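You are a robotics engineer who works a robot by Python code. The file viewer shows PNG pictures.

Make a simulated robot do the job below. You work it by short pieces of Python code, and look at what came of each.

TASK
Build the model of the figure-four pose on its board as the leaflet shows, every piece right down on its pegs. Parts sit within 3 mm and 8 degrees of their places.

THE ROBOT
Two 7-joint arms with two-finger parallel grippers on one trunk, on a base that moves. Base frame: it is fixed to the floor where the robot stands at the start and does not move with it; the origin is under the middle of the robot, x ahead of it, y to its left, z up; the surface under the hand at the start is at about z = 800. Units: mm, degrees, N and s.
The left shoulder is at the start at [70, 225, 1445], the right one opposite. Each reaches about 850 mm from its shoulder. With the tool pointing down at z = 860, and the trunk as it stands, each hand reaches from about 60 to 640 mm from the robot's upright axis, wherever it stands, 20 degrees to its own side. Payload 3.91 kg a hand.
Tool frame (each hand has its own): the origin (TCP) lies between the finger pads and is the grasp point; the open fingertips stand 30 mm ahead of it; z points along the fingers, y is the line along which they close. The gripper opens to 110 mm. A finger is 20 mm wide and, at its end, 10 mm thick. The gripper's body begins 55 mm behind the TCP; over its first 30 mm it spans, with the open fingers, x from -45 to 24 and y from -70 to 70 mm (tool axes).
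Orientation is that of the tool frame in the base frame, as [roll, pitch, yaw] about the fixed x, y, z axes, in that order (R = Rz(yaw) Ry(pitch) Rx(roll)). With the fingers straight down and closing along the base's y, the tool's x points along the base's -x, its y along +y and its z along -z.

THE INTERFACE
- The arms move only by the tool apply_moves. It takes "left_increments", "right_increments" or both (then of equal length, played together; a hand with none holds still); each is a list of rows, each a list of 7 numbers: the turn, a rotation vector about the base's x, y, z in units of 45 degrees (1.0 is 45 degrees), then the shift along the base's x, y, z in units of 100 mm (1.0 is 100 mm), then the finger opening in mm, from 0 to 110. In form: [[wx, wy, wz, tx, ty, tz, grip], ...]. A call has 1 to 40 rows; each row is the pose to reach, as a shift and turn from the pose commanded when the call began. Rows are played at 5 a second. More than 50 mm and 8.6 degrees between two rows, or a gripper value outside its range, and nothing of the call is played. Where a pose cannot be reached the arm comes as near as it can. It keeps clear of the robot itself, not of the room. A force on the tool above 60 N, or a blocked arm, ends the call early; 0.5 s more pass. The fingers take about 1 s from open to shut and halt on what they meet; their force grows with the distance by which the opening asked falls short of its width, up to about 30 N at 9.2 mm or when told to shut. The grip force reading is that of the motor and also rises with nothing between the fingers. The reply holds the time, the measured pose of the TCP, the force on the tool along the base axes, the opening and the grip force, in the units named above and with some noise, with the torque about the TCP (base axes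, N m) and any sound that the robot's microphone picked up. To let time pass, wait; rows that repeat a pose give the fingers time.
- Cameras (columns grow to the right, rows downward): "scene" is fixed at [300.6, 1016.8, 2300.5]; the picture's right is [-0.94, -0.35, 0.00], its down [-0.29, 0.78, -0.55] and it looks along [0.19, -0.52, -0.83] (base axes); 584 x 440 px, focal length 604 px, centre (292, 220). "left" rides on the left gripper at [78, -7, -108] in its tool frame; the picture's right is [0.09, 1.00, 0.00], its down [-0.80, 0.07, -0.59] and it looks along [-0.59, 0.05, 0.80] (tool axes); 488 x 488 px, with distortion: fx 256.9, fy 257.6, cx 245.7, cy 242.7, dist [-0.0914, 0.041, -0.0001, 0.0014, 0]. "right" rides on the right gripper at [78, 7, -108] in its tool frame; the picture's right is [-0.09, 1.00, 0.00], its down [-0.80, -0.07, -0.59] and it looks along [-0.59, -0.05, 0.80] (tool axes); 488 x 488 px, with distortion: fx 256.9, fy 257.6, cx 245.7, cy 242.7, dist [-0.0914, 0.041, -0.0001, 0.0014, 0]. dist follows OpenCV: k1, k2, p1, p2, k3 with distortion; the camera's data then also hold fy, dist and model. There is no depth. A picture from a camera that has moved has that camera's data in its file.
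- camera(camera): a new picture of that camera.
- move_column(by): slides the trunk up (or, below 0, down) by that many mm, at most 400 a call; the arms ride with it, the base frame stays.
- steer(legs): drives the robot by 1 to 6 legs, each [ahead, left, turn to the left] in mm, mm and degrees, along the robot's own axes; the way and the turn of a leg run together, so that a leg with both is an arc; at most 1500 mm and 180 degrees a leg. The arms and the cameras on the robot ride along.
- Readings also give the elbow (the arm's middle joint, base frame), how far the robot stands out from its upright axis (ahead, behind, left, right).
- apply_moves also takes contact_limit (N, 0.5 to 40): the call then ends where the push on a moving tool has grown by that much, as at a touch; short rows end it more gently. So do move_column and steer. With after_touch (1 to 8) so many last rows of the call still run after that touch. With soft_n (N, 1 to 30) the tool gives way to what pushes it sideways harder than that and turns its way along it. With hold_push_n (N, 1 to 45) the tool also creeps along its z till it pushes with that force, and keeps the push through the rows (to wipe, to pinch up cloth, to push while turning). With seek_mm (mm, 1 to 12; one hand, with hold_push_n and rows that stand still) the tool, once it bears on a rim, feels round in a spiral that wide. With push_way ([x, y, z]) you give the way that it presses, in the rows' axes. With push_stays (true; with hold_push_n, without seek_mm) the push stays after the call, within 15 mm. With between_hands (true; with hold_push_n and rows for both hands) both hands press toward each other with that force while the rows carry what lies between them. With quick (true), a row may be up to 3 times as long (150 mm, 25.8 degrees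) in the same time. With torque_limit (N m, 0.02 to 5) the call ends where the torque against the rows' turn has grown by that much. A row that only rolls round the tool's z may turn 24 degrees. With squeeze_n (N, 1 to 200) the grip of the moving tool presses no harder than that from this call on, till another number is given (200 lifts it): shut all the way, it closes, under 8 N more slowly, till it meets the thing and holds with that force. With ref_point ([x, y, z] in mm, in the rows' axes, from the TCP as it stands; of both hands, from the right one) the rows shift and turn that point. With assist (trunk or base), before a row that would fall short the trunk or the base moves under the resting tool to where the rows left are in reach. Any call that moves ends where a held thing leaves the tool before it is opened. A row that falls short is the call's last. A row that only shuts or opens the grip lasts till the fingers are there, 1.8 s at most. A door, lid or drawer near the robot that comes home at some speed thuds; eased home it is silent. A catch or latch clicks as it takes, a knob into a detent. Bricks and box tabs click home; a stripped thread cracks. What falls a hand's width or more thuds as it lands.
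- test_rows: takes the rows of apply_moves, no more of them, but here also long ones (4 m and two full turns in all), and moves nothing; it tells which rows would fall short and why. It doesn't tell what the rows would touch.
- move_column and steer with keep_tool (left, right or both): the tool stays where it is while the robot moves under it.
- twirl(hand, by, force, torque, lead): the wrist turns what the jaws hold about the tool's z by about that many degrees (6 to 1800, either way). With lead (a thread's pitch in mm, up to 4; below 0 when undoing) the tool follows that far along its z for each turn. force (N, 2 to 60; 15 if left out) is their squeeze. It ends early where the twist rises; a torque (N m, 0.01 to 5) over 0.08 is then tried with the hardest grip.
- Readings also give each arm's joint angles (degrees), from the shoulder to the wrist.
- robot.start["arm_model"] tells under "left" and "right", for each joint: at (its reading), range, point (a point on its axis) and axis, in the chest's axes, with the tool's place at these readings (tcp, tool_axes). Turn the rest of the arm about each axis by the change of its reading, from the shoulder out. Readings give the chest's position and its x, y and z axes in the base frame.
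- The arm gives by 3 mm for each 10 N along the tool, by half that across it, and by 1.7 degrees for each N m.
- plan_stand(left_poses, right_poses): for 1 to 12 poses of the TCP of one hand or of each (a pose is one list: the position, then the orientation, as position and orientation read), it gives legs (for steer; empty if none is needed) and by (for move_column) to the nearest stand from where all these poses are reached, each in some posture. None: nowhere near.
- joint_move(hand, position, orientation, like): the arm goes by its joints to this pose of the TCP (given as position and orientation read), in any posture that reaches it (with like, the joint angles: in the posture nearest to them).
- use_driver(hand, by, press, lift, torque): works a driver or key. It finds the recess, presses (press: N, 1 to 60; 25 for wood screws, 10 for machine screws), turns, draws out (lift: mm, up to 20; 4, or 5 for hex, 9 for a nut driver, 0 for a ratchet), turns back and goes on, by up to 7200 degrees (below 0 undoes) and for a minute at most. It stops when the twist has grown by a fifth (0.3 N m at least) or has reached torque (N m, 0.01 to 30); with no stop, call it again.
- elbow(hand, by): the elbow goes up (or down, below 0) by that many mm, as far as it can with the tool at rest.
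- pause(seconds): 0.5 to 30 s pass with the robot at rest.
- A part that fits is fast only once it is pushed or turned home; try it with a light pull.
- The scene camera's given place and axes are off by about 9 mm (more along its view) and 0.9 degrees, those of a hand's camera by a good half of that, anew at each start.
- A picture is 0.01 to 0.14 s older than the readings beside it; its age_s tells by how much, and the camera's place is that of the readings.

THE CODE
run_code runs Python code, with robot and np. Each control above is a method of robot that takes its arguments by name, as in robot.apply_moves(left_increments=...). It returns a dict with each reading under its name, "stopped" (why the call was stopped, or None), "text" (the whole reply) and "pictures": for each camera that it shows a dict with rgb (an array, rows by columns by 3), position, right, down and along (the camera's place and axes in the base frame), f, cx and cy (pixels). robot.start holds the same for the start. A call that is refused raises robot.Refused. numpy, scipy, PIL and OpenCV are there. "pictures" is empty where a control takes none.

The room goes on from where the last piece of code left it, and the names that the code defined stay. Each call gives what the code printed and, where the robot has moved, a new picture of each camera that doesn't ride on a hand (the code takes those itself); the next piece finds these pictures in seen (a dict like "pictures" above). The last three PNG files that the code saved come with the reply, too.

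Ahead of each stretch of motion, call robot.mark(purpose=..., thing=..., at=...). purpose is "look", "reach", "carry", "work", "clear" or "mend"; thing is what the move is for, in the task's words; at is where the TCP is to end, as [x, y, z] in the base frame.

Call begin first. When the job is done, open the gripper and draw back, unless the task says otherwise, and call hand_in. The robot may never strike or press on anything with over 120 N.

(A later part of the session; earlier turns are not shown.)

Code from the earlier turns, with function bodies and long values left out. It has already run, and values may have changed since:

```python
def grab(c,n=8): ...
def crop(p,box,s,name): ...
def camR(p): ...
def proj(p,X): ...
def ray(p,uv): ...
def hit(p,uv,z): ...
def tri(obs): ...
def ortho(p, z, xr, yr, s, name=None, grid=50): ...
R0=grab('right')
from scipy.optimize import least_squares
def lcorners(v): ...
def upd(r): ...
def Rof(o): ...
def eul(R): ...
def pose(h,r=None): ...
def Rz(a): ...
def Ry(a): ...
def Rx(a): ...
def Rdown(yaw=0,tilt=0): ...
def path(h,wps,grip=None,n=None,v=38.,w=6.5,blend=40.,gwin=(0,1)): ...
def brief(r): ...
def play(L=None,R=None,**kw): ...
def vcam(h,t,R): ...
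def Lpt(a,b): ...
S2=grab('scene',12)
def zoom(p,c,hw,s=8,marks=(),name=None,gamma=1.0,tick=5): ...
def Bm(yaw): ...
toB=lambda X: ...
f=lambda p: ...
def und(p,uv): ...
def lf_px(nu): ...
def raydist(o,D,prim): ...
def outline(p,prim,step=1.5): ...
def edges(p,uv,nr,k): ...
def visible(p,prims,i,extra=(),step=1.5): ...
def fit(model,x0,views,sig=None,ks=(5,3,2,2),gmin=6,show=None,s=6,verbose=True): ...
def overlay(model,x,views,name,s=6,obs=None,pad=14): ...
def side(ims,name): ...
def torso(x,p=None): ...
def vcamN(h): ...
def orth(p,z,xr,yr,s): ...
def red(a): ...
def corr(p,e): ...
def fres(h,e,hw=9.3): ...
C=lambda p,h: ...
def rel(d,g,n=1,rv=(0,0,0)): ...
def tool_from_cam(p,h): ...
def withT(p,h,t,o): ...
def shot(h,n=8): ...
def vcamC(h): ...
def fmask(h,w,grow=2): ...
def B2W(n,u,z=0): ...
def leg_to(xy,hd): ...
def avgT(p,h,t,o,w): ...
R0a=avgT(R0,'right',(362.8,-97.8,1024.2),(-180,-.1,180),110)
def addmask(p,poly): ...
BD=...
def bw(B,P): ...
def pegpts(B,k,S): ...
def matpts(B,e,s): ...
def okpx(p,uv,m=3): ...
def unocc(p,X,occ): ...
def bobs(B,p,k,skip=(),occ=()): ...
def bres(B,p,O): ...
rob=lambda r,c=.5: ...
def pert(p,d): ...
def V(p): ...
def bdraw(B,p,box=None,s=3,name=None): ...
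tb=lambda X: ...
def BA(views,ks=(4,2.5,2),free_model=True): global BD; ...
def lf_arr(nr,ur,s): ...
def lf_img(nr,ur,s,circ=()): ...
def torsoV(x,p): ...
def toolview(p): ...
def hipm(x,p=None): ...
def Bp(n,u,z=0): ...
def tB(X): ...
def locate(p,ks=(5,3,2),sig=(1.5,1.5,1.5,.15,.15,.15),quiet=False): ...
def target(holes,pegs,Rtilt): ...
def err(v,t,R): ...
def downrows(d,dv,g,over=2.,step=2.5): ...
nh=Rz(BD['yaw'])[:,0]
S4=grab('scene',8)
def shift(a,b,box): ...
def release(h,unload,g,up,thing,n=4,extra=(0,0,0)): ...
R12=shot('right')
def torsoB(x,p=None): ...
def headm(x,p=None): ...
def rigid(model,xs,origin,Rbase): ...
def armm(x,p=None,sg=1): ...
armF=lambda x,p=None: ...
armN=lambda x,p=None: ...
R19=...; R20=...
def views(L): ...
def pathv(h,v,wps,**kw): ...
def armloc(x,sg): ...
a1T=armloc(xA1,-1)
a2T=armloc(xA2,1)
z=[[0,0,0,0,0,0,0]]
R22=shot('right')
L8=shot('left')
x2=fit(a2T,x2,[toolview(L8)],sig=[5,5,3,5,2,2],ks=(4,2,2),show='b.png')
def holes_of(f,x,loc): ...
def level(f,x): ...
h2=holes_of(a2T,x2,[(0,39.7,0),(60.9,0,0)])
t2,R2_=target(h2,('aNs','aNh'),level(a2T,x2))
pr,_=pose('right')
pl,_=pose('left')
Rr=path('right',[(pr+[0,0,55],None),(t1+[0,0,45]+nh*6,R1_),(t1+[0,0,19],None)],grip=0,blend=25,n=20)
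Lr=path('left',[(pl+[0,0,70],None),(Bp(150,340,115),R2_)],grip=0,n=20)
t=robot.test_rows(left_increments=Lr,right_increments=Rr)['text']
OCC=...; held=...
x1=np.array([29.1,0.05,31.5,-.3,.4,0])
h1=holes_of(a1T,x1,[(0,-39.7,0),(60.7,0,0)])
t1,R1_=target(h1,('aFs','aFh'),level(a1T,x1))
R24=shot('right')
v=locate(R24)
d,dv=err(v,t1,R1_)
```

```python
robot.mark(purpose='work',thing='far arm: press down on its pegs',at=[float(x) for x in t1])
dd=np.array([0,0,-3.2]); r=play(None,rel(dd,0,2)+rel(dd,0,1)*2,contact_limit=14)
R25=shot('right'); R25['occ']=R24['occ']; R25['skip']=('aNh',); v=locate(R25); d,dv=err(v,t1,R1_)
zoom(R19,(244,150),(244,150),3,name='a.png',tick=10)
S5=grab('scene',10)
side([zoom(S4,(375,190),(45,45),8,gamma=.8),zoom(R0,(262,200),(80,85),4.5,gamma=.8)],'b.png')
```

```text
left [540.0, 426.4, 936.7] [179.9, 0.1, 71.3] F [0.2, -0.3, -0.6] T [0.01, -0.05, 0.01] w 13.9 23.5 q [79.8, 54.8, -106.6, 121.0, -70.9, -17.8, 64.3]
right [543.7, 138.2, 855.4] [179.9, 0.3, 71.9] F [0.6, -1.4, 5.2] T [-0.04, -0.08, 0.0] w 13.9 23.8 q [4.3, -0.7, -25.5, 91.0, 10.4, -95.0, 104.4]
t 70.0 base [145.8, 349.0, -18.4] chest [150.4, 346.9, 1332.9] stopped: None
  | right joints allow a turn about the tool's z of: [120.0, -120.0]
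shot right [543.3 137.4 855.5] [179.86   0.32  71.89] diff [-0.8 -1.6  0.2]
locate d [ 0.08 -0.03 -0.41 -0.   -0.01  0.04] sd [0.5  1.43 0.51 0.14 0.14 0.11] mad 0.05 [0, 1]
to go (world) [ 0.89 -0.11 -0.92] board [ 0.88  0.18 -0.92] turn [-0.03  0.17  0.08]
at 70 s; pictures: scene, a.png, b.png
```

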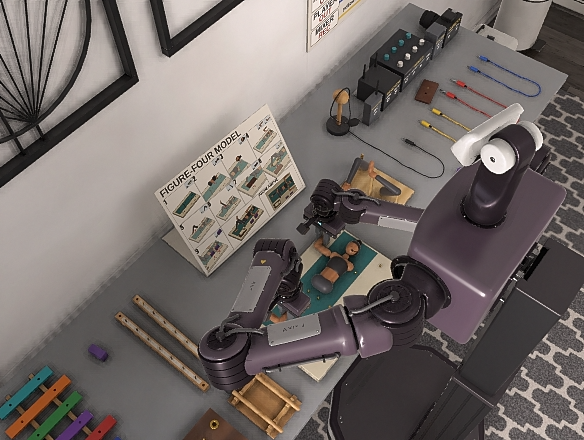

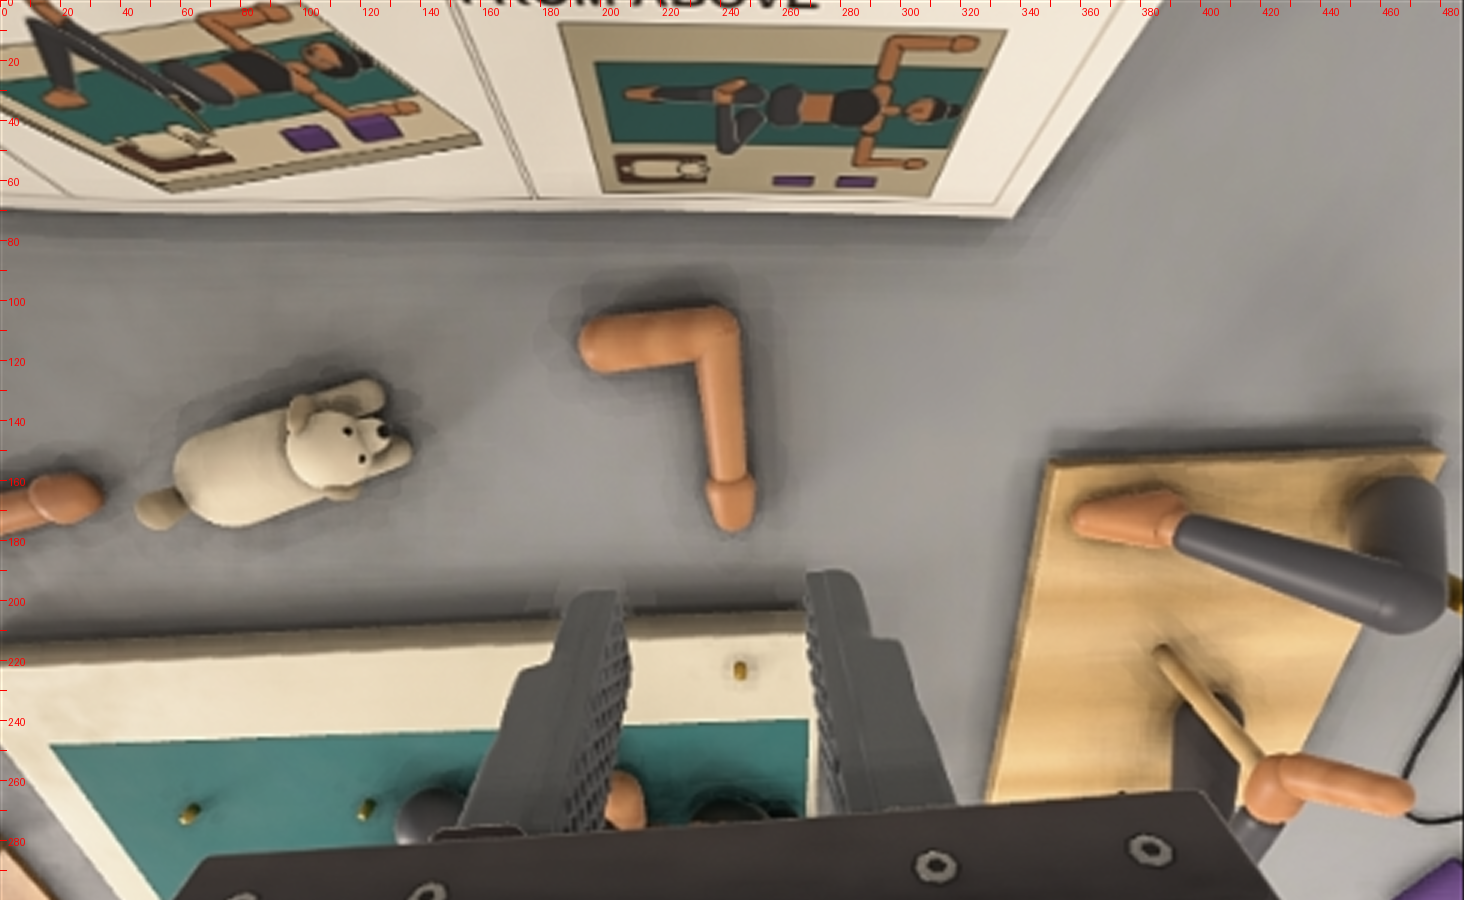

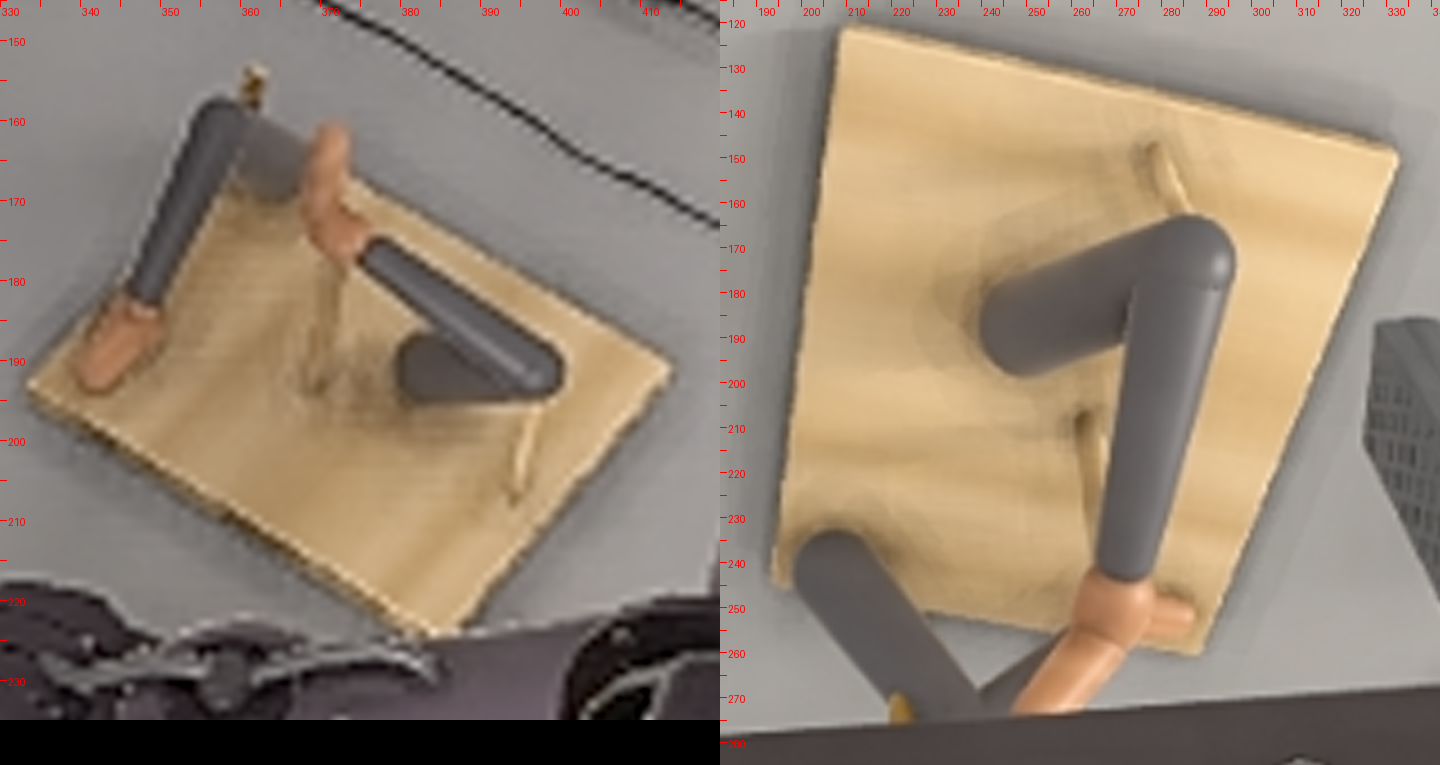

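```python
R19['occ']=OCC; locate(R19)
# scene camera correction from the board
sc=np.array([(377,253),(295.3,349),(260.5,321.8),(343.7,230.7),(329,231.3),(379.8,265.3),(381.7,284.8),(360.7,310.8),(318.4,348.5),(286,316)])
n0,n1,u0,u1=BD['mat']; Xs=np.array([Bp(n0,u0),Bp(n0,u1),Bp(n1,u1),Bp(n1,u0)]+[Bp(*BD['peg'][k],z) for k,z in(('aFh',6),('aNh',6),('b1a',6),('b2b',6),('d2',10),('lAf',6))])
s=least_squares(lambda e:np.r_[(proj(corr(S2,e),Xs)-sc).ravel()/.4,e[:3]/[6,6,12],e[3:]/.6],np.zeros(6)); SE=s.x; print(SE.round(2),s.fun[:20].round(1))
SC=lambda p:corr(p,SE)
v0,v19,v20,s4=V(R0a),V(R19),V(R20),SC(S4)
for nm,o in (('hipA',[(v0,(205.5,241.5)),(v19,(463,171))]),('kneeA',[(v19,(468,201)),(s4,(356.8,161))]),('ankleA',[(v19,(394,176)),(s4,(348,182.5))]),('toeA',[(v19,(362,173)),(v20,(416,225)),(s4,(342,191))]),
  ('pin',[(v0,(220,273)),(s4,(361.5,154))]),('hipB',[(v0,(247,189)),(s4,(383.5,191))]),('kneeB',[(v0,(284.5,172.5)),(s4,(396.5,191))]),('ankleB',[(v0,(267,250.5)),(v19,(425,263)),(s4,(372.5,174.5))]),('toeB',[(v19,(465,266)),(s4,(371.3,162))]),
  ('post1',[(v0,(276.5,148.5)),(s4,(394,207))]),('post2',[(v0,(261,208)),(v19,(387,217)),(s4,(369.5,193.5))]),('corner',[(v0,(286.5,260)),(v19,(350,154)),(s4,(333.2,193))])):
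    X,e=tri(o); print(nm,X.round(1),tB(X).round(1),[q.tolist() for q in e])
```

```text
locate d [-0.4  -0.9  -0.02 -0.08  0.02  0.03] sd [0.62 0.39 0.66 0.09 0.13 0.08] mad 0.1 [1, 2, 3, 'lAh', 'lAf', 'aFh']
[-0.29 -1.25 -7.61 -0.01 -0.22 -0.38] [ 0.7  0.6  0.2  0.5 -0.5  0.6 -0.7  0.1  0.1  0.1  0.  -0.1  0.1  0.1
 -0.1 -1.   0.1  0.2  0.  -1. ]
hipA [ 509.8 -166.2  819.5] [ 306.4 -231.8   -3. ] [[1.0, -0.7], [1.9, -0.6]]
kneeA [ 527.1 -115.7  896.9] [ 307.1 -178.4   74.5] [[-0.1, -0.0], [-0.0, -0.0]]
ankleA [537.7 -78.4 830. ] [ 305.5 -139.6    7.6] [[0.9, 0.2], [-0.2, 0.2]]
toeA [547.2 -47.8 816.1] [ 305.  -107.6   -6.4] [[1.5, -0.4], [2.9, 1.4], [-0.6, 1.1]]
pin [ 519.4 -145.   890.2] [ 308.9 -208.6   67.8] [[-2.8, 3.8], [0.5, 2.0]]
hipB [429.2 -96.4 819.1] [ 208.  -190.7   -3.3] [[0.3, -0.8], [-0.2, -0.3]]
kneeB [385.4 -55.9 888.8] [ 153.8 -165.9   66.4] [[-0.5, 1.7], [0.4, 0.4]]
ankleB [467.5 -76.2 906.1] [ 238.1 -159.6   83.7] [[1.4, -0.7], [1.8, -0.5], [-0.0, 0.0]]
toeB [480.6 -96.4 933.9] [ 256.9 -174.6  111.5] [[1.0, 0.2], [-0.1, 0.2]]
post1 [382.5 -55.5 811. ] [ 150.9 -166.5  -11.5] [[-0.1, 0.2], [0.1, 0.0]]
post2 [466.2 -78.2 808.9] [ 237.5 -161.8  -13.6] [[1.0, -0.2], [1.4, -0.5], [0.0, 0.2]]
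corner [571.  -40.6 806.6] [325.3 -93.3 -15.9] [[0.8, -0.0], [2.4, -0.5], [-0.2, 0.5]]
at 70 s; pictures: none, as the robot has not moved
```

```python
def offs(x,p,n): return x[n+3*p['i']:n+3+3*p['i']] if (p is not None and 'i' in p and len(x)>n) else 0
def legA(x,p=None):
    X,Y,Z,yaw,zh,rh,ak,zk,rk,rk2,aa,za,ra,a1,z1,r1,a2,z2,r2=x[:19]; off=offs(x,p,19)
    T=lambda a,z:np.array([X,Y,Z])+Rz(yaw)@np.array([a,0,z])+off
    return [(T(0,zh),rh,T(ak,zk),rk),(T(ak,zk),rk2,T(aa,za),ra),(T(a1,z1),r1,T(a2,z2),r2)],[(T(24.4,60),4,T(24.4,99),4),(T(aa+2,za-3),9.5,T(aa+2.01,za-3),9.5)]
def legB(x,p=None):
    X,Y,Z,yaw=x[:4]; off=offs(x,p,26)    # origin: hip hole; a along u, b = -n
    T=lambda q:np.array([X,Y,Z])+Rz(yaw)@np.array(q)+off
    zh,rh=x[4:6]; K=x[6:9]; rk,rk2=x[9:11]; A=x[11:14]; ra=x[14]; He=x[15:18]; rhe=x[18]; To=x[19:22]; rt=x[22]; F=x[23:26]
    return [(T([0,0,zh]),rh,T(K),rk),(T(K),rk2,T(A),ra),(T(He),rhe,T(He+1e-3),rhe),(T(F),7.5,T(To),rt)],[]
xB0=np.r_[429,-96.5,808,BD['yaw']+90,11,15,24.5,55,80,10.5,10.5,27,-27,98,7,28,-34,100,10,15,-49,127,6.5,25,-38,110]
xA0=np.r_[509.8,-166.2,808,BD['yaw']+90,11,15,53,88,10.5,10.5,92,24,7,95,9,11,122,7,7.5]
for nm,f,x in (('a.png',legA,xA0),('b.png',legB,xB0)): overlay(f,x,[v0,v19] ,nm,6)
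```

```text
at 70 s; pictures: a.png, b.png
```

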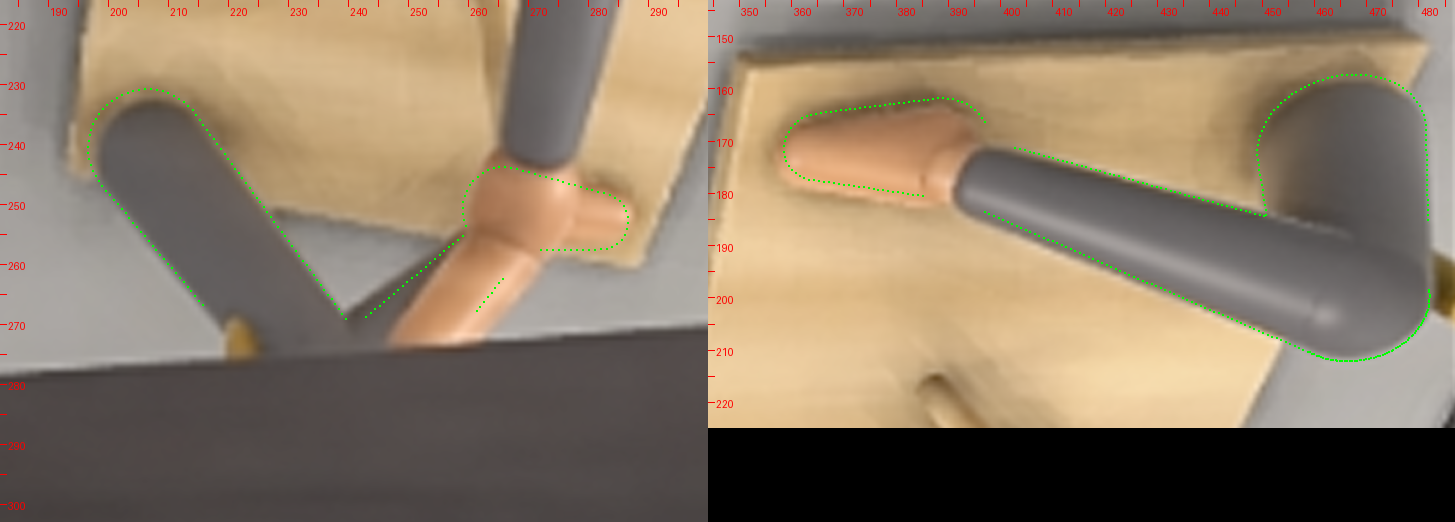

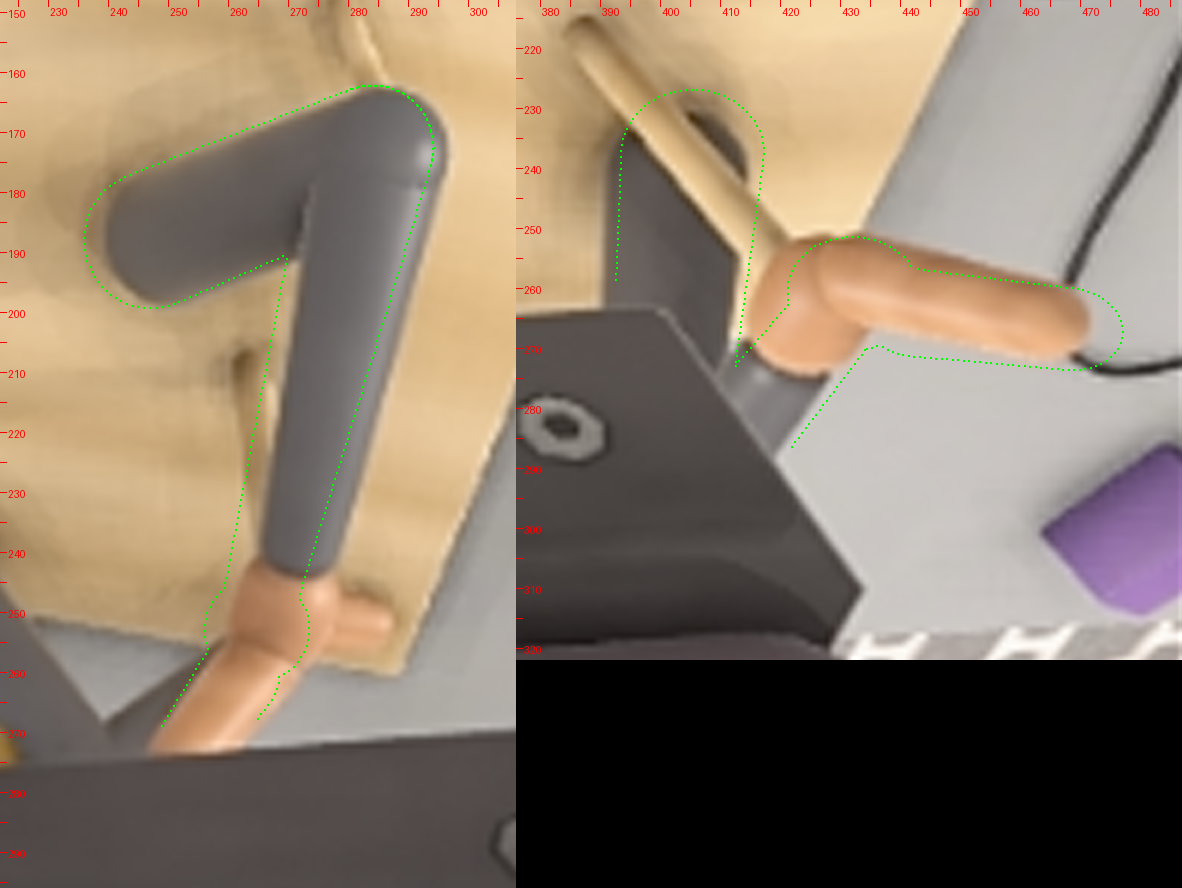

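```python
pc=vcamC('right')
for uv in ((160,200.5),(148,224),(136,227),(106,278),(93,281),(122,279)):
    d=ray(pc,uv)[0]; X=pc['position']+d*(10-pc['position'][0])/d[0]; print(uv,(X+[0,40.2,0]).round(1))
r=release('right',1.7,40,55,'far arm')
R26=shot('right'); zoom(R26,(244,150),(244,150),2.5,name='c.png',tick=10)
kA=np.array([xA0[0],xA0[1],0])+Rz(xA0[3])@np.array([53,0,0]); RA=Rdown(BD['yaw']-90)
Rr=path('right',[(Bp(290,-60,150),RA),(kA+[0,0,975],None)],grip=44,n=15)
Lr=path('left',[(Bp(95,150,108),R2_),(t2+[0,0,42]-nh*4,None),(t2+[0,0,19],None)],grip=0,n=17,blend=20); Rr+=[Rr[-1]]*2
t=robot.test_rows(left_increments=Lr,right_increments=Rr)['text']; print(t)
if 'every row' in t:
    robot.mark(purpose='carry',thing='near arm',at=[float(x) for x in t2])
    r=play(Lr,Rr)
    R27=shot('right'); L9=shot('left')
    xx2=fit(a2T,x2,[toolview(L9)],sig=[5,5,3,5,2,2],ks=(4,2,2))
    OCC+=[(Bp(204.5,96,6),10,Bp(244,96,6),9),(Bp(244,96,6),9,Bp(244,28,6),9)]
    L9['occ']=OCC+held(a2T,x2,L9); v=locate(L9); d,dv=err(v,t2,R2_)
    bdraw(BD,v,name='a.png'); zoom(R27,(244,150),(244,150),3,name='b.png',tick=10)
```

```text
(160, 200.5) [10.  -7.8 29.4]
(148, 224) [10.  -7.   2.1]
(136, 227) [ 10.  -13.1   0.1]
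(106, 278) [ 10.  -12.7 -38.5]
(93, 281) [ 10.  -17.9 -39.8]
(122, 279) [ 10.   -5.1 -39.7]
left [540.0, 426.4, 936.9] [179.9, 0.1, 71.4] F [-0.4, 0.3, 0.3] T [0.02, 0.0, 0.03] w 13.9 23.7 q [79.8, 54.8, -106.6, 121.1, -71.0, -17.8, 64.4]
right [543.2, 137.7, 908.6] [-179.8, 0.5, 71.9] F [1.1, -0.7, 0.3] T [0.02, 0.03, 0.01] w 39.9 0.1 q [6.3, 0.4, -27.0, 97.9, 11.3, -103.9, 105.1]
t 72.1 base [145.8, 349.0, -18.4] chest [150.6, 346.9, 1332.9] stopped: None
  | right joints allow a turn about the tool's z of: [110.0, -90.0]
shot right [543.4 137.4 908.9] [-179.79    0.59   71.94] diff [ 0.4 -0.6  0.6]
every row is in reach
left [376.3, 193.2, 872.9] [179.9, 0.0, 71.3] F [0.2, -0.3, -0.9] T [0.02, 0.0, -0.01] w 13.9 23.9 q [73.1, -4.4, -114.6, 96.3, -68.6, -19.5, 101.0]
right [527.3, -114.4, 977.3] [179.7, 0.1, 72.1] F [-1.0, 0.5, -0.1] T [0.04, -0.02, -0.01] w 43.7 0.1 q [15.7, 5.0, 8.4, 95.9, 6.5, -111.8, 73.7]
t 76.8 base [145.8, 349.0, -18.4] chest [149.5, 344.0, 1333.0] stopped: None
  | left joints allow a turn about the tool's z of: [140.0, -80.0]
  | right joints allow a turn about the tool's z of: [120.0, -50.0]
shot right [ 526.9 -115.   977.3] [1.7977e+02 6.0000e-02 7.2060e+01] diff [-0.8 -1.1 -0. ]
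shot left [375.6 193.5 873.6] [1.7998e+02 5.0000e-02 7.1370e+01] diff [-1.3  0.7  1.3]
x [29.19, 0.1, 31.67, 0.13, 0.77, -0.61] rms 0.27 n 224
locate d [ 0.73 -0.45 -0.35 -0.01  0.1   0.01] sd [0.15 0.11 0.16 0.1  0.1  0.06] mad 0.2 [0, 1, 2, 'b1a', 'b1b', 'b2a']
to go (world) [ -1.34  -0.33 -19.14] board [ -1.17  -0.74 -19.14] turn [-0.2   0.    0.17]
at 77 s; pictures: scene, c.png, a.png, b.png
```

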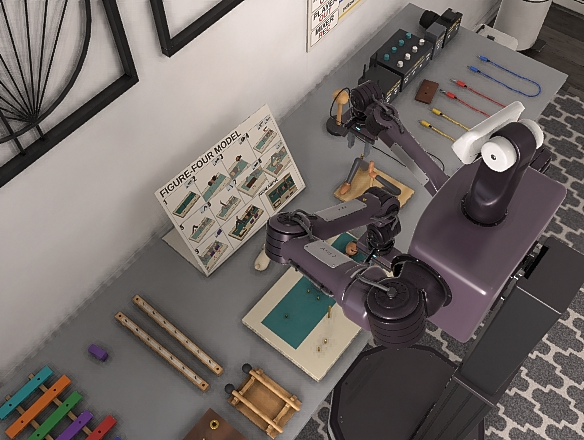

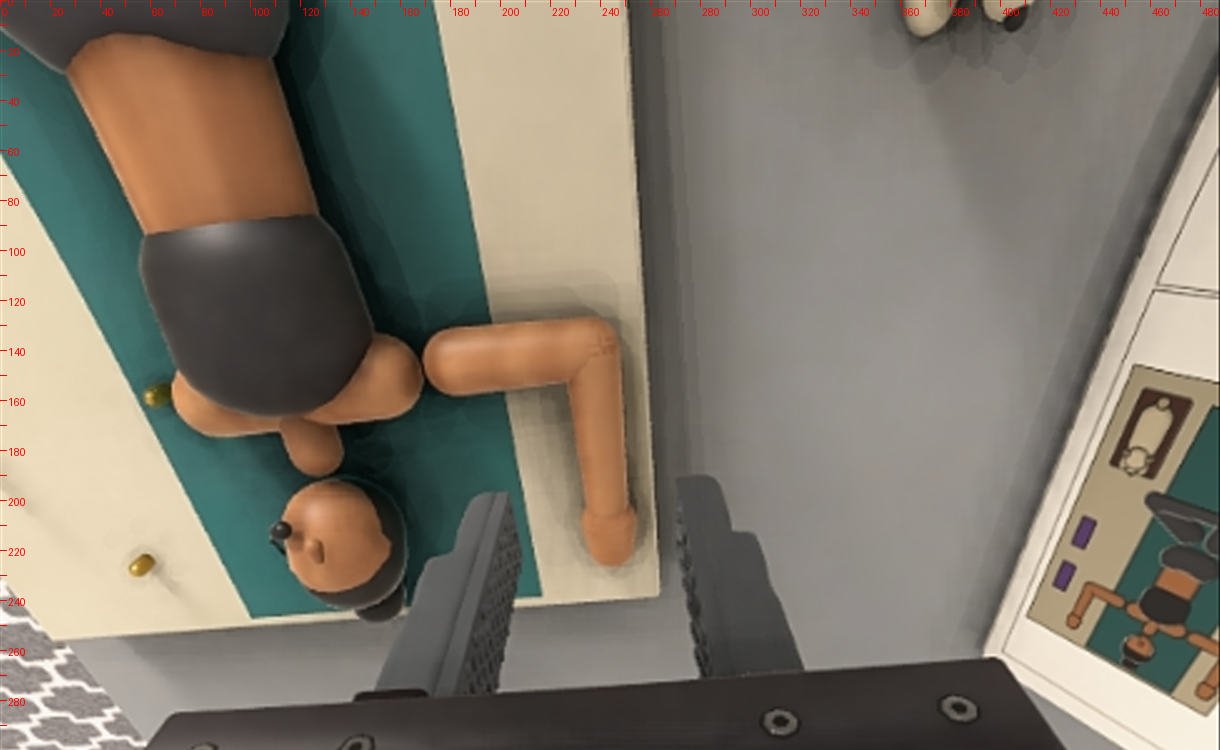

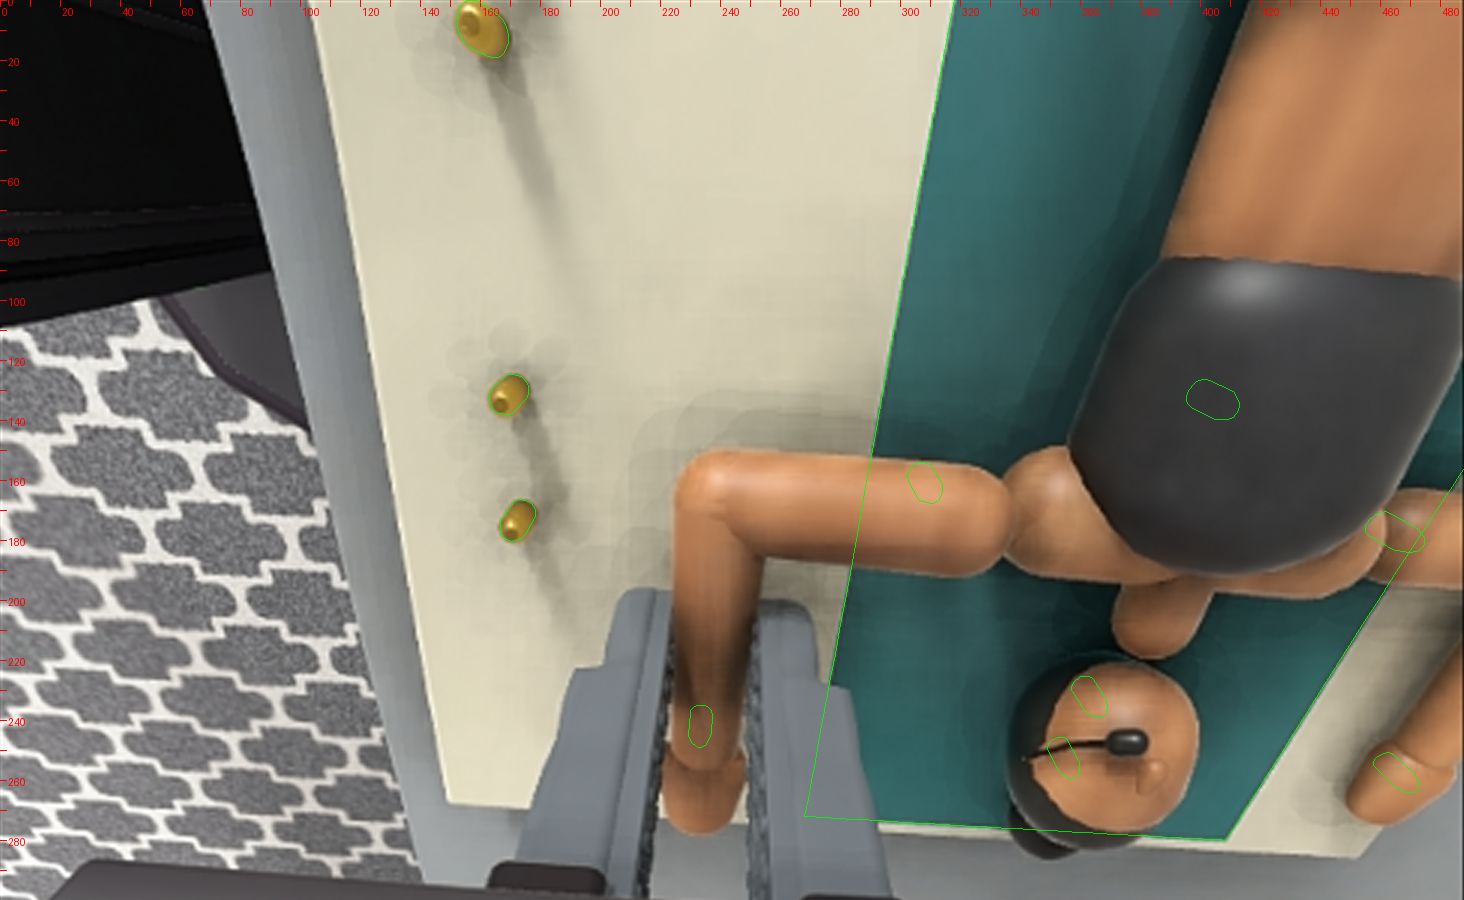

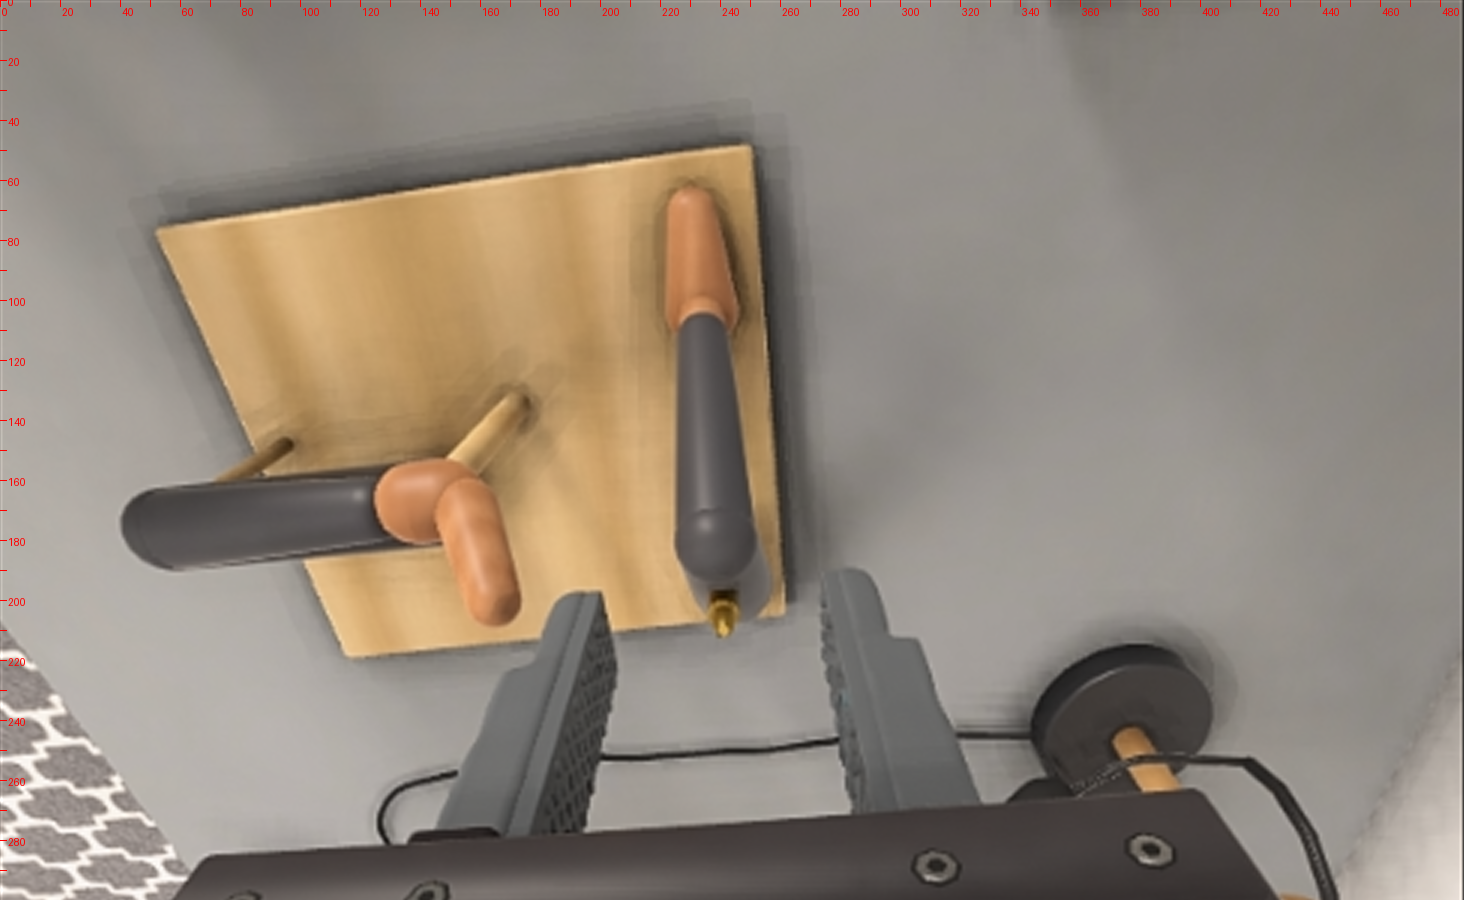

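```python
r=play(downrows(d,(0,0,dv[2]),0,over=2.5,step=2.2),None,contact_limit=5)
L10=shot('left'); xx2=fit(a2T,x2,[toolview(L10)],sig=[5,5,3,5,2,2],ks=(4,2,2))
L10['occ']=OCC+held(a2T,x2,L10); v=locate(L10); d,dv=err(v,t2,R2_)
bdraw(BD,v,name='a.png')
```

```text
left [375.0, 192.7, 855.0] [179.9, 0.2, 71.7] F [0.0, -0.2, 0.9] T [0.03, -0.02, 0.05] w 14.0 23.7 q [71.7, -5.3, -116.7, 93.9, -66.2, -20.2, 99.8]
right [527.2, -114.6, 977.2] [179.7, 0.0, 72.1] F [0.2, -0.1, -0.6] T [-0.02, 0.01, -0.01] w 43.7 0.1 q [15.7, 5.0, 8.4, 95.8, 6.5, -111.8, 73.6]
t 79.3 base [145.8, 349.0, -18.4] chest [149.3, 343.9, 1333.1] stopped: stopped in row 10 (left hand): the force on the tool changed by as much as was asked; the commanded pose now lies on the row's line, as far along as the tool got
  | left joints allow a turn about the tool's z of: [130.0, -80.0]
  | stopped in row 10 (left hand): the force on the tool changed by as much as was asked; the commanded pose now lies on the row's line, as far along as the tool got
shot left [373.7 192.4 855.8] [1.7992e+02 1.7000e-01 7.1710e+01] diff [-2.6 -0.6  1.7]
x [29.32, 0.22, 31.16, -0.32, 0.92, -0.38] rms 0.15 n 227
locate d [ 0.99  0.25 -0.    0.03  0.04 -0.01] sd [0.14 0.11 0.18 0.1  0.11 0.07] mad 0.17 [0, 1, 2, 'b1a', 'b1b']
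to go (world) [ 0.32  0.08 -1.77] board [ 0.28  0.18 -1.77] turn [-0.11  0.08 -0.15]
at 79 s; pictures: scene, a.png
```

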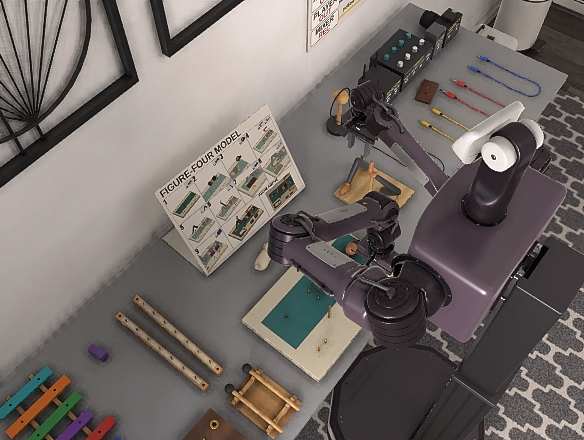

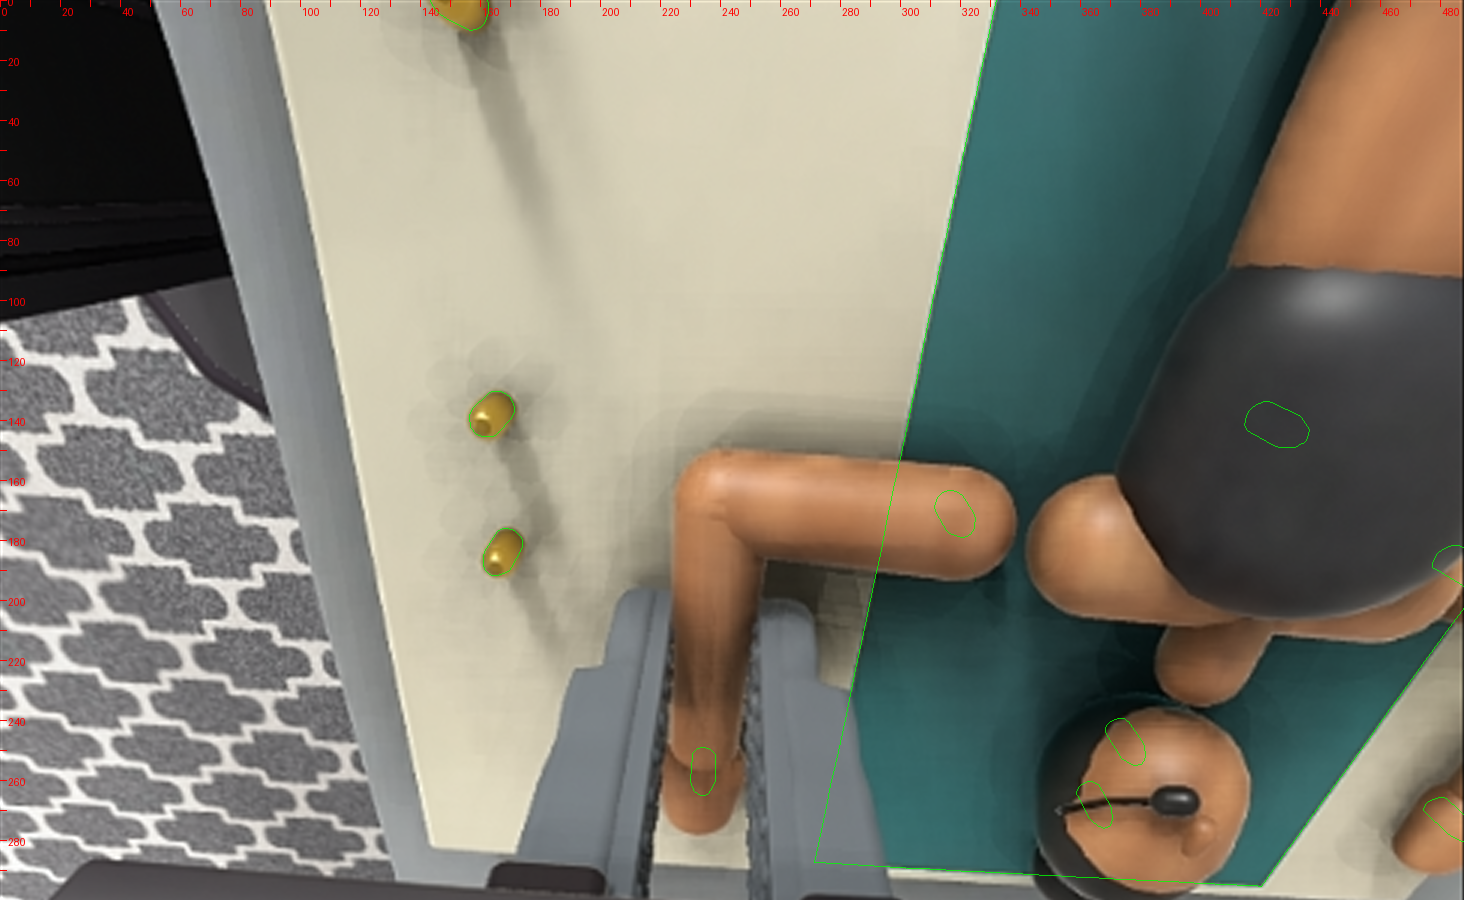

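```python
robot.mark(purpose='work',thing='near arm: press down on its pegs',at=[float(x) for x in t2])
dd=np.array([0,0,-3.8]); r=play(rel(dd,0,2)+rel(dd,0,1)*2,None,contact_limit=14)
L11=shot('left'); L11['occ']=L10['occ']; v=locate(L11); d,dv=err(v,t2,R2_)
def legA(x,p=None):
    X,Y,Z,yaw,zh,rh,ak,zk,rk,rk2,aa,za,ra,a1,z1,r1,a2,z2,r2=x[:19]; off=offs(x,p,19)
    T=lambda a,z:np.array([X,Y,Z])+Rz(yaw)@np.array([a,0,z])+off
    ex=[(T(29,60),4,T(29,97),4),(T(aa+2,za-3),9.5,T(aa+2.01,za-3),9.5)]
    if p is not None: ex+=p.get('occ2',[])
    return [(T(0,zh),rh,T(ak,zk),rk),(T(ak,zk),rk2,T(aa,za),ra),(T(a1,z1),r1,T(a2,z2),r2)],ex
Vs=views([R0a,R19,R20,R27]); Vs[0]['occ2']=[(a,ra+3,b,rb+3) for a,ra,b,rb in legB(xB0)[0]]
xA=fit(legA,np.r_[xA0,np.zeros(12)],Vs,sig=[5,5,.01,3]+[4,2,4,4,2,2,.3,4,2,4,4,2,4,4,2]+[.5]*12,ks=(4,3,2,2),show='a.png',s=5)
print(tB(xA[:3]))
Vs=views([R0a,R19,R27,R12])
xB0[[6,11,12,15,16,17,19,21,23]]=[25.5,30,-25,30,-31,98,16,125,27]
xB=fit(legB,np.r_[xB0,np.zeros(12)],Vs,sig=[5,5,.01,.01]+[4,2,4,4,4,2,2,4,.3,4,2,4,4,4,2,4,4,4,2,3,3,3]+[.5]*12,ks=(5,4,3,2,2),show='b.png',s=5)
print(tB(xB[:3]))
```

```text
left [375.0, 192.8, 855.0] [179.8, 0.3, 71.7] F [1.4, -1.0, 9.2] T [0.03, -0.08, 0.0] w 14.0 23.9 q [71.6, -5.3, -116.7, 93.9, -66.1, -20.3, 99.7]
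right [527.0, -114.5, 977.0] [179.7, 0.0, 72.1] F [-0.5, 0.0, -0.3] T [0.01, -0.01, -0.06] w 43.7 0.1 q [15.7, 4.9, 8.4, 95.8, 6.5, -111.7, 73.6]
t 80.3 base [145.8, 349.0, -18.4] chest [149.0, 344.1, 1333.2] stopped: None
  | left joints allow a turn about the tool's z of: [130.0, -80.0]
shot left [373.7 192.6 855.8] [179.85   0.25  71.7 ] diff [-2.7 -0.5  1.7]
locate d [ 0.93  0.22 -0.03  0.02  0.04 -0.04] sd [0.14 0.11 0.18 0.1  0.11 0.07] mad 0.18 [0, 1, 2, 'b1a', 'b1b']
to go (world) [ 0.42 -0.03 -1.73] board [ 0.41  0.11 -1.73] turn [-0.    0.13 -0.11]
x [510.63, -164.23, 808.0, 72.79, 13.87, 14.91, 47.76, 84.48, 11.03, 10.88, 91.98, 21.73, 7.61, 95.91, 10.45, 11.26, 121.34, 6.02, 7.39, 0.28, -0.13, 0.11, -0.13, 0.13, -0.08, 0.14, 0.24, -0.31, -0.27, -0.22, 0.24] rms 0.25 n 648
[ 306.59157746 -229.66167644  -14.44077651]
x [426.67, -92.52, 808.0, 71.78, 13.53, 14.81, 23.0, 51.72, 81.33, 11.29, 10.8, 28.11, -25.0, 98.77, 7.28, 28.76, -35.65, 98.56, 10.0, 12.4, -50.84, 123.05, 6.32, 26.61, -43.15, 103.07, 0.41, 0.23, 0.14, 0.14, 0.5, -0.42, -0.05, -0.09, 0.15, -0.52, -0.61, -0.02] rms 0.29 n 702
[ 204.42119544 -187.7955638   -14.44081822]
at 80 s; pictures: scene, a.png, b.png
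```

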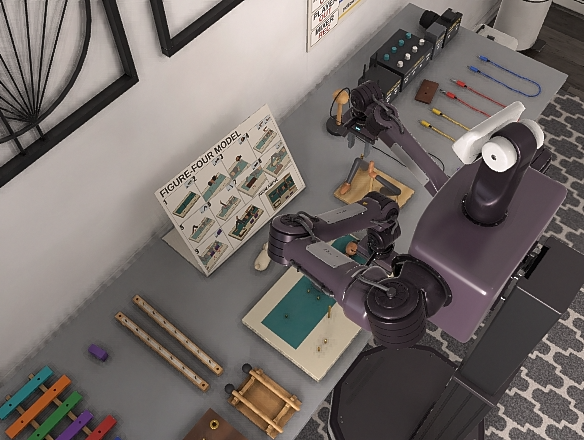

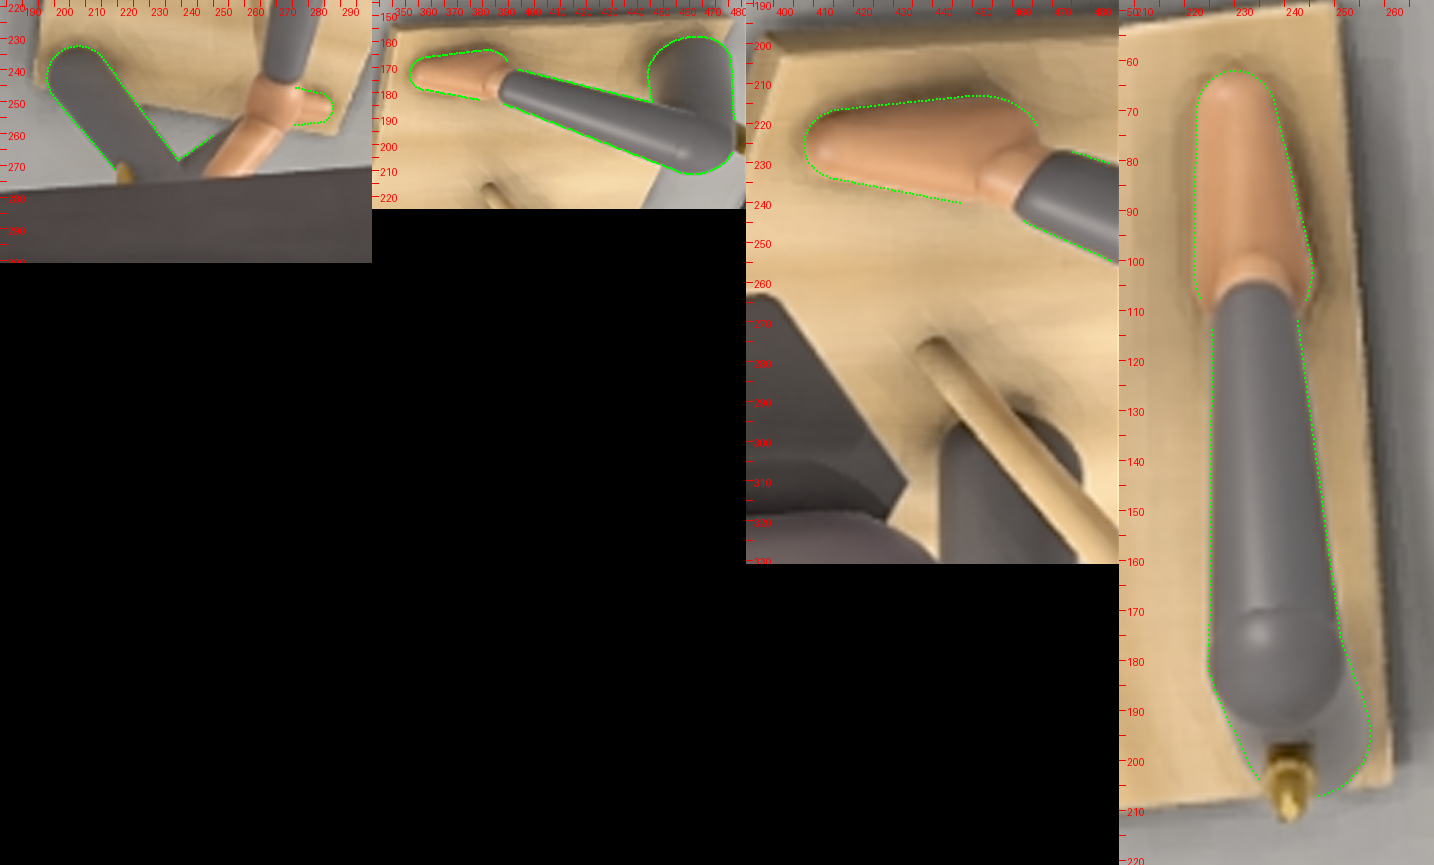

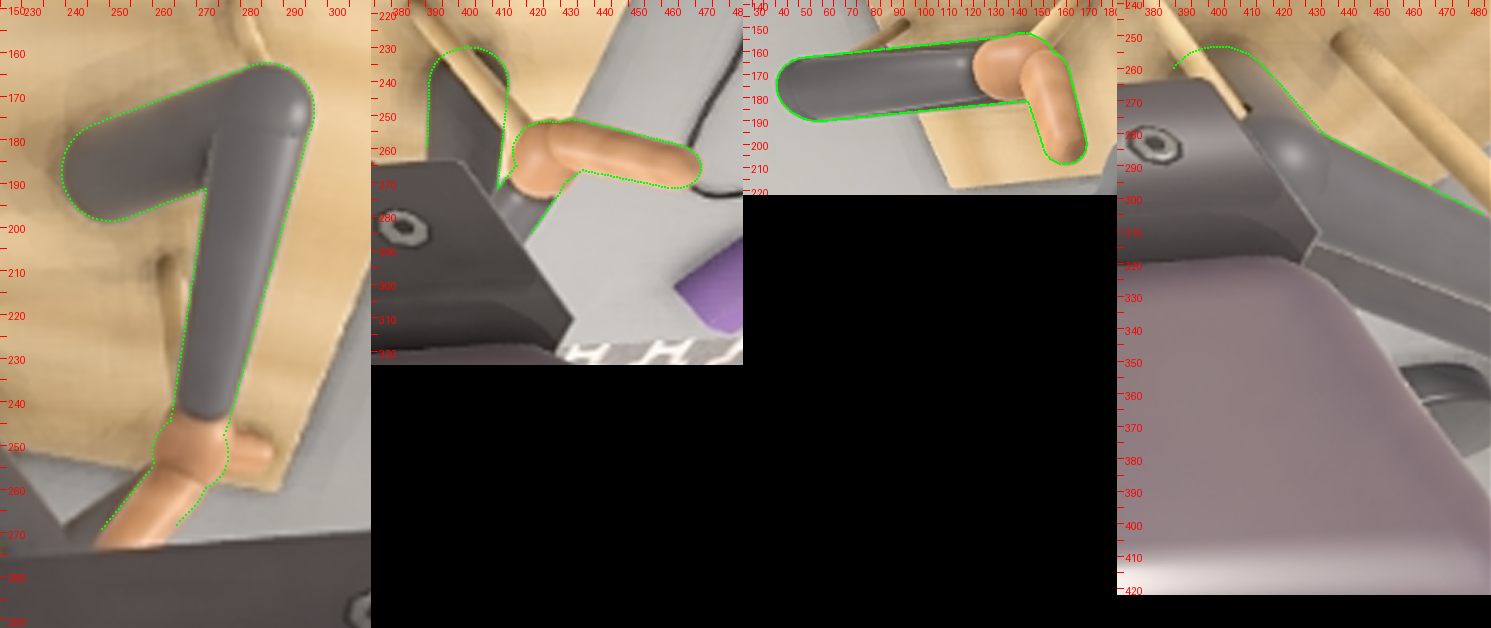

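```python
r=release('left',2.7,32,60,'near arm')
L12=shot('left'); zoom(L12,(244,150),(244,150),2.5,name='c.png',tick=10)
gA=np.r_[xA[:2]+xA[28:30],0]+Rz(xA[3])@np.array([49,0,0]); RA=Rdown(xA[3]-180)
Rr=pathv('right',V(R27),[(gA+[0,0,935],RA),(gA+[0,0,899],None)],grip=36,n=10,blend=10,gwin=(0,.4))
Lr=path('left',[(Bp(75,200,135),None),(Bp(110,500,135),Rdown(BD['yaw']-90,25))],grip=90,n=18); Rr+=[Rr[-1]]*8
t=robot.test_rows(left_increments=Lr,right_increments=Rr)['text']; print(t)
if 'every row' in t:
    robot.mark(purpose='reach',thing='bent leg',at=[float(gA[0]),float(gA[1]),899.])
    r=play(Lr,Rr)
    R28=shot('right'); L13=shot('left')
    y=xA[:19].copy(); y[:4]=0; lAT=rigid(legA,y,np.zeros(3),np.diag([1.,-1,-1]))
    xa=fit(lAT,[-49,0,91,0,0,0],[toolview(R28)],sig=[5,5,3,3,.3,.3],ks=(4,2,2),show='a.png')
    zoom(L13,(244,150),(244,150),2.5,name='b.png',tick=10)
```

```text
left [373.4, 193.4, 913.6] [179.9, 0.3, 71.7] F [0.5, -0.6, -0.3] T [0.0, 0.0, 0.04] w 32.1 0.0 q [80.0, -5.0, -112.8, 102.5, -70.5, -14.8, 107.5]
right [527.1, -114.6, 977.0] [179.7, 0.0, 72.1] F [-0.4, -1.6, -0.4] T [0.01, 0.02, 0.0] w 43.7 0.0 q [15.6, 4.9, 8.4, 95.7, 6.5, -111.7, 73.6]
t 82.2 base [145.7, 349.0, -18.4] chest [149.7, 343.9, 1334.5] stopped: None
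  | left joints allow a turn about the tool's z of: [160.0, -70.0]
shot left [372.7 193.3 914.8] [179.89   0.25  71.67] diff [-1.4 -0.2  2.4]
every row is in reach
left [553.4, 588.7, 957.6] [-179.7, 25.0, 72.1] F [-0.3, 0.0, -0.7] T [-0.01, -0.02, 0.01] w 90.2 0.1 q [91.4, 97.3, -118.2, 114.7, -58.7, 13.0, 16.0]
right [525.9, -116.7, 898.8] [-179.8, 0.2, 72.7] F [-0.9, -0.5, -0.5] T [-0.01, -0.01, -0.05] w 36.0 0.0 q [12.8, 3.5, 9.7, 86.4, 6.8, -99.5, 71.6]
t 86.8 base [145.8, 349.0, -18.4] chest [149.3, 348.3, 1335.3] stopped: None
  | left joints allow a turn about the tool's z of: [180.0, -150.0]
  | right joints allow a turn about the tool's z of: [150.0, -60.0]
shot right [ 525.7 -117.1  898.2] [-179.88    0.18   72.68] diff [-0.4 -0.8 -1.2]
shot left [552.7 588.6 958.2] [-179.73   24.97   72.11] diff [-1.5 -0.3  1.2]
x [-49.61, 0.45, 89.31, 0.18, 0.02, 0.02] rms 0.22 n 278
at 87 s; pictures: scene, c.png, a.png, b.png
```

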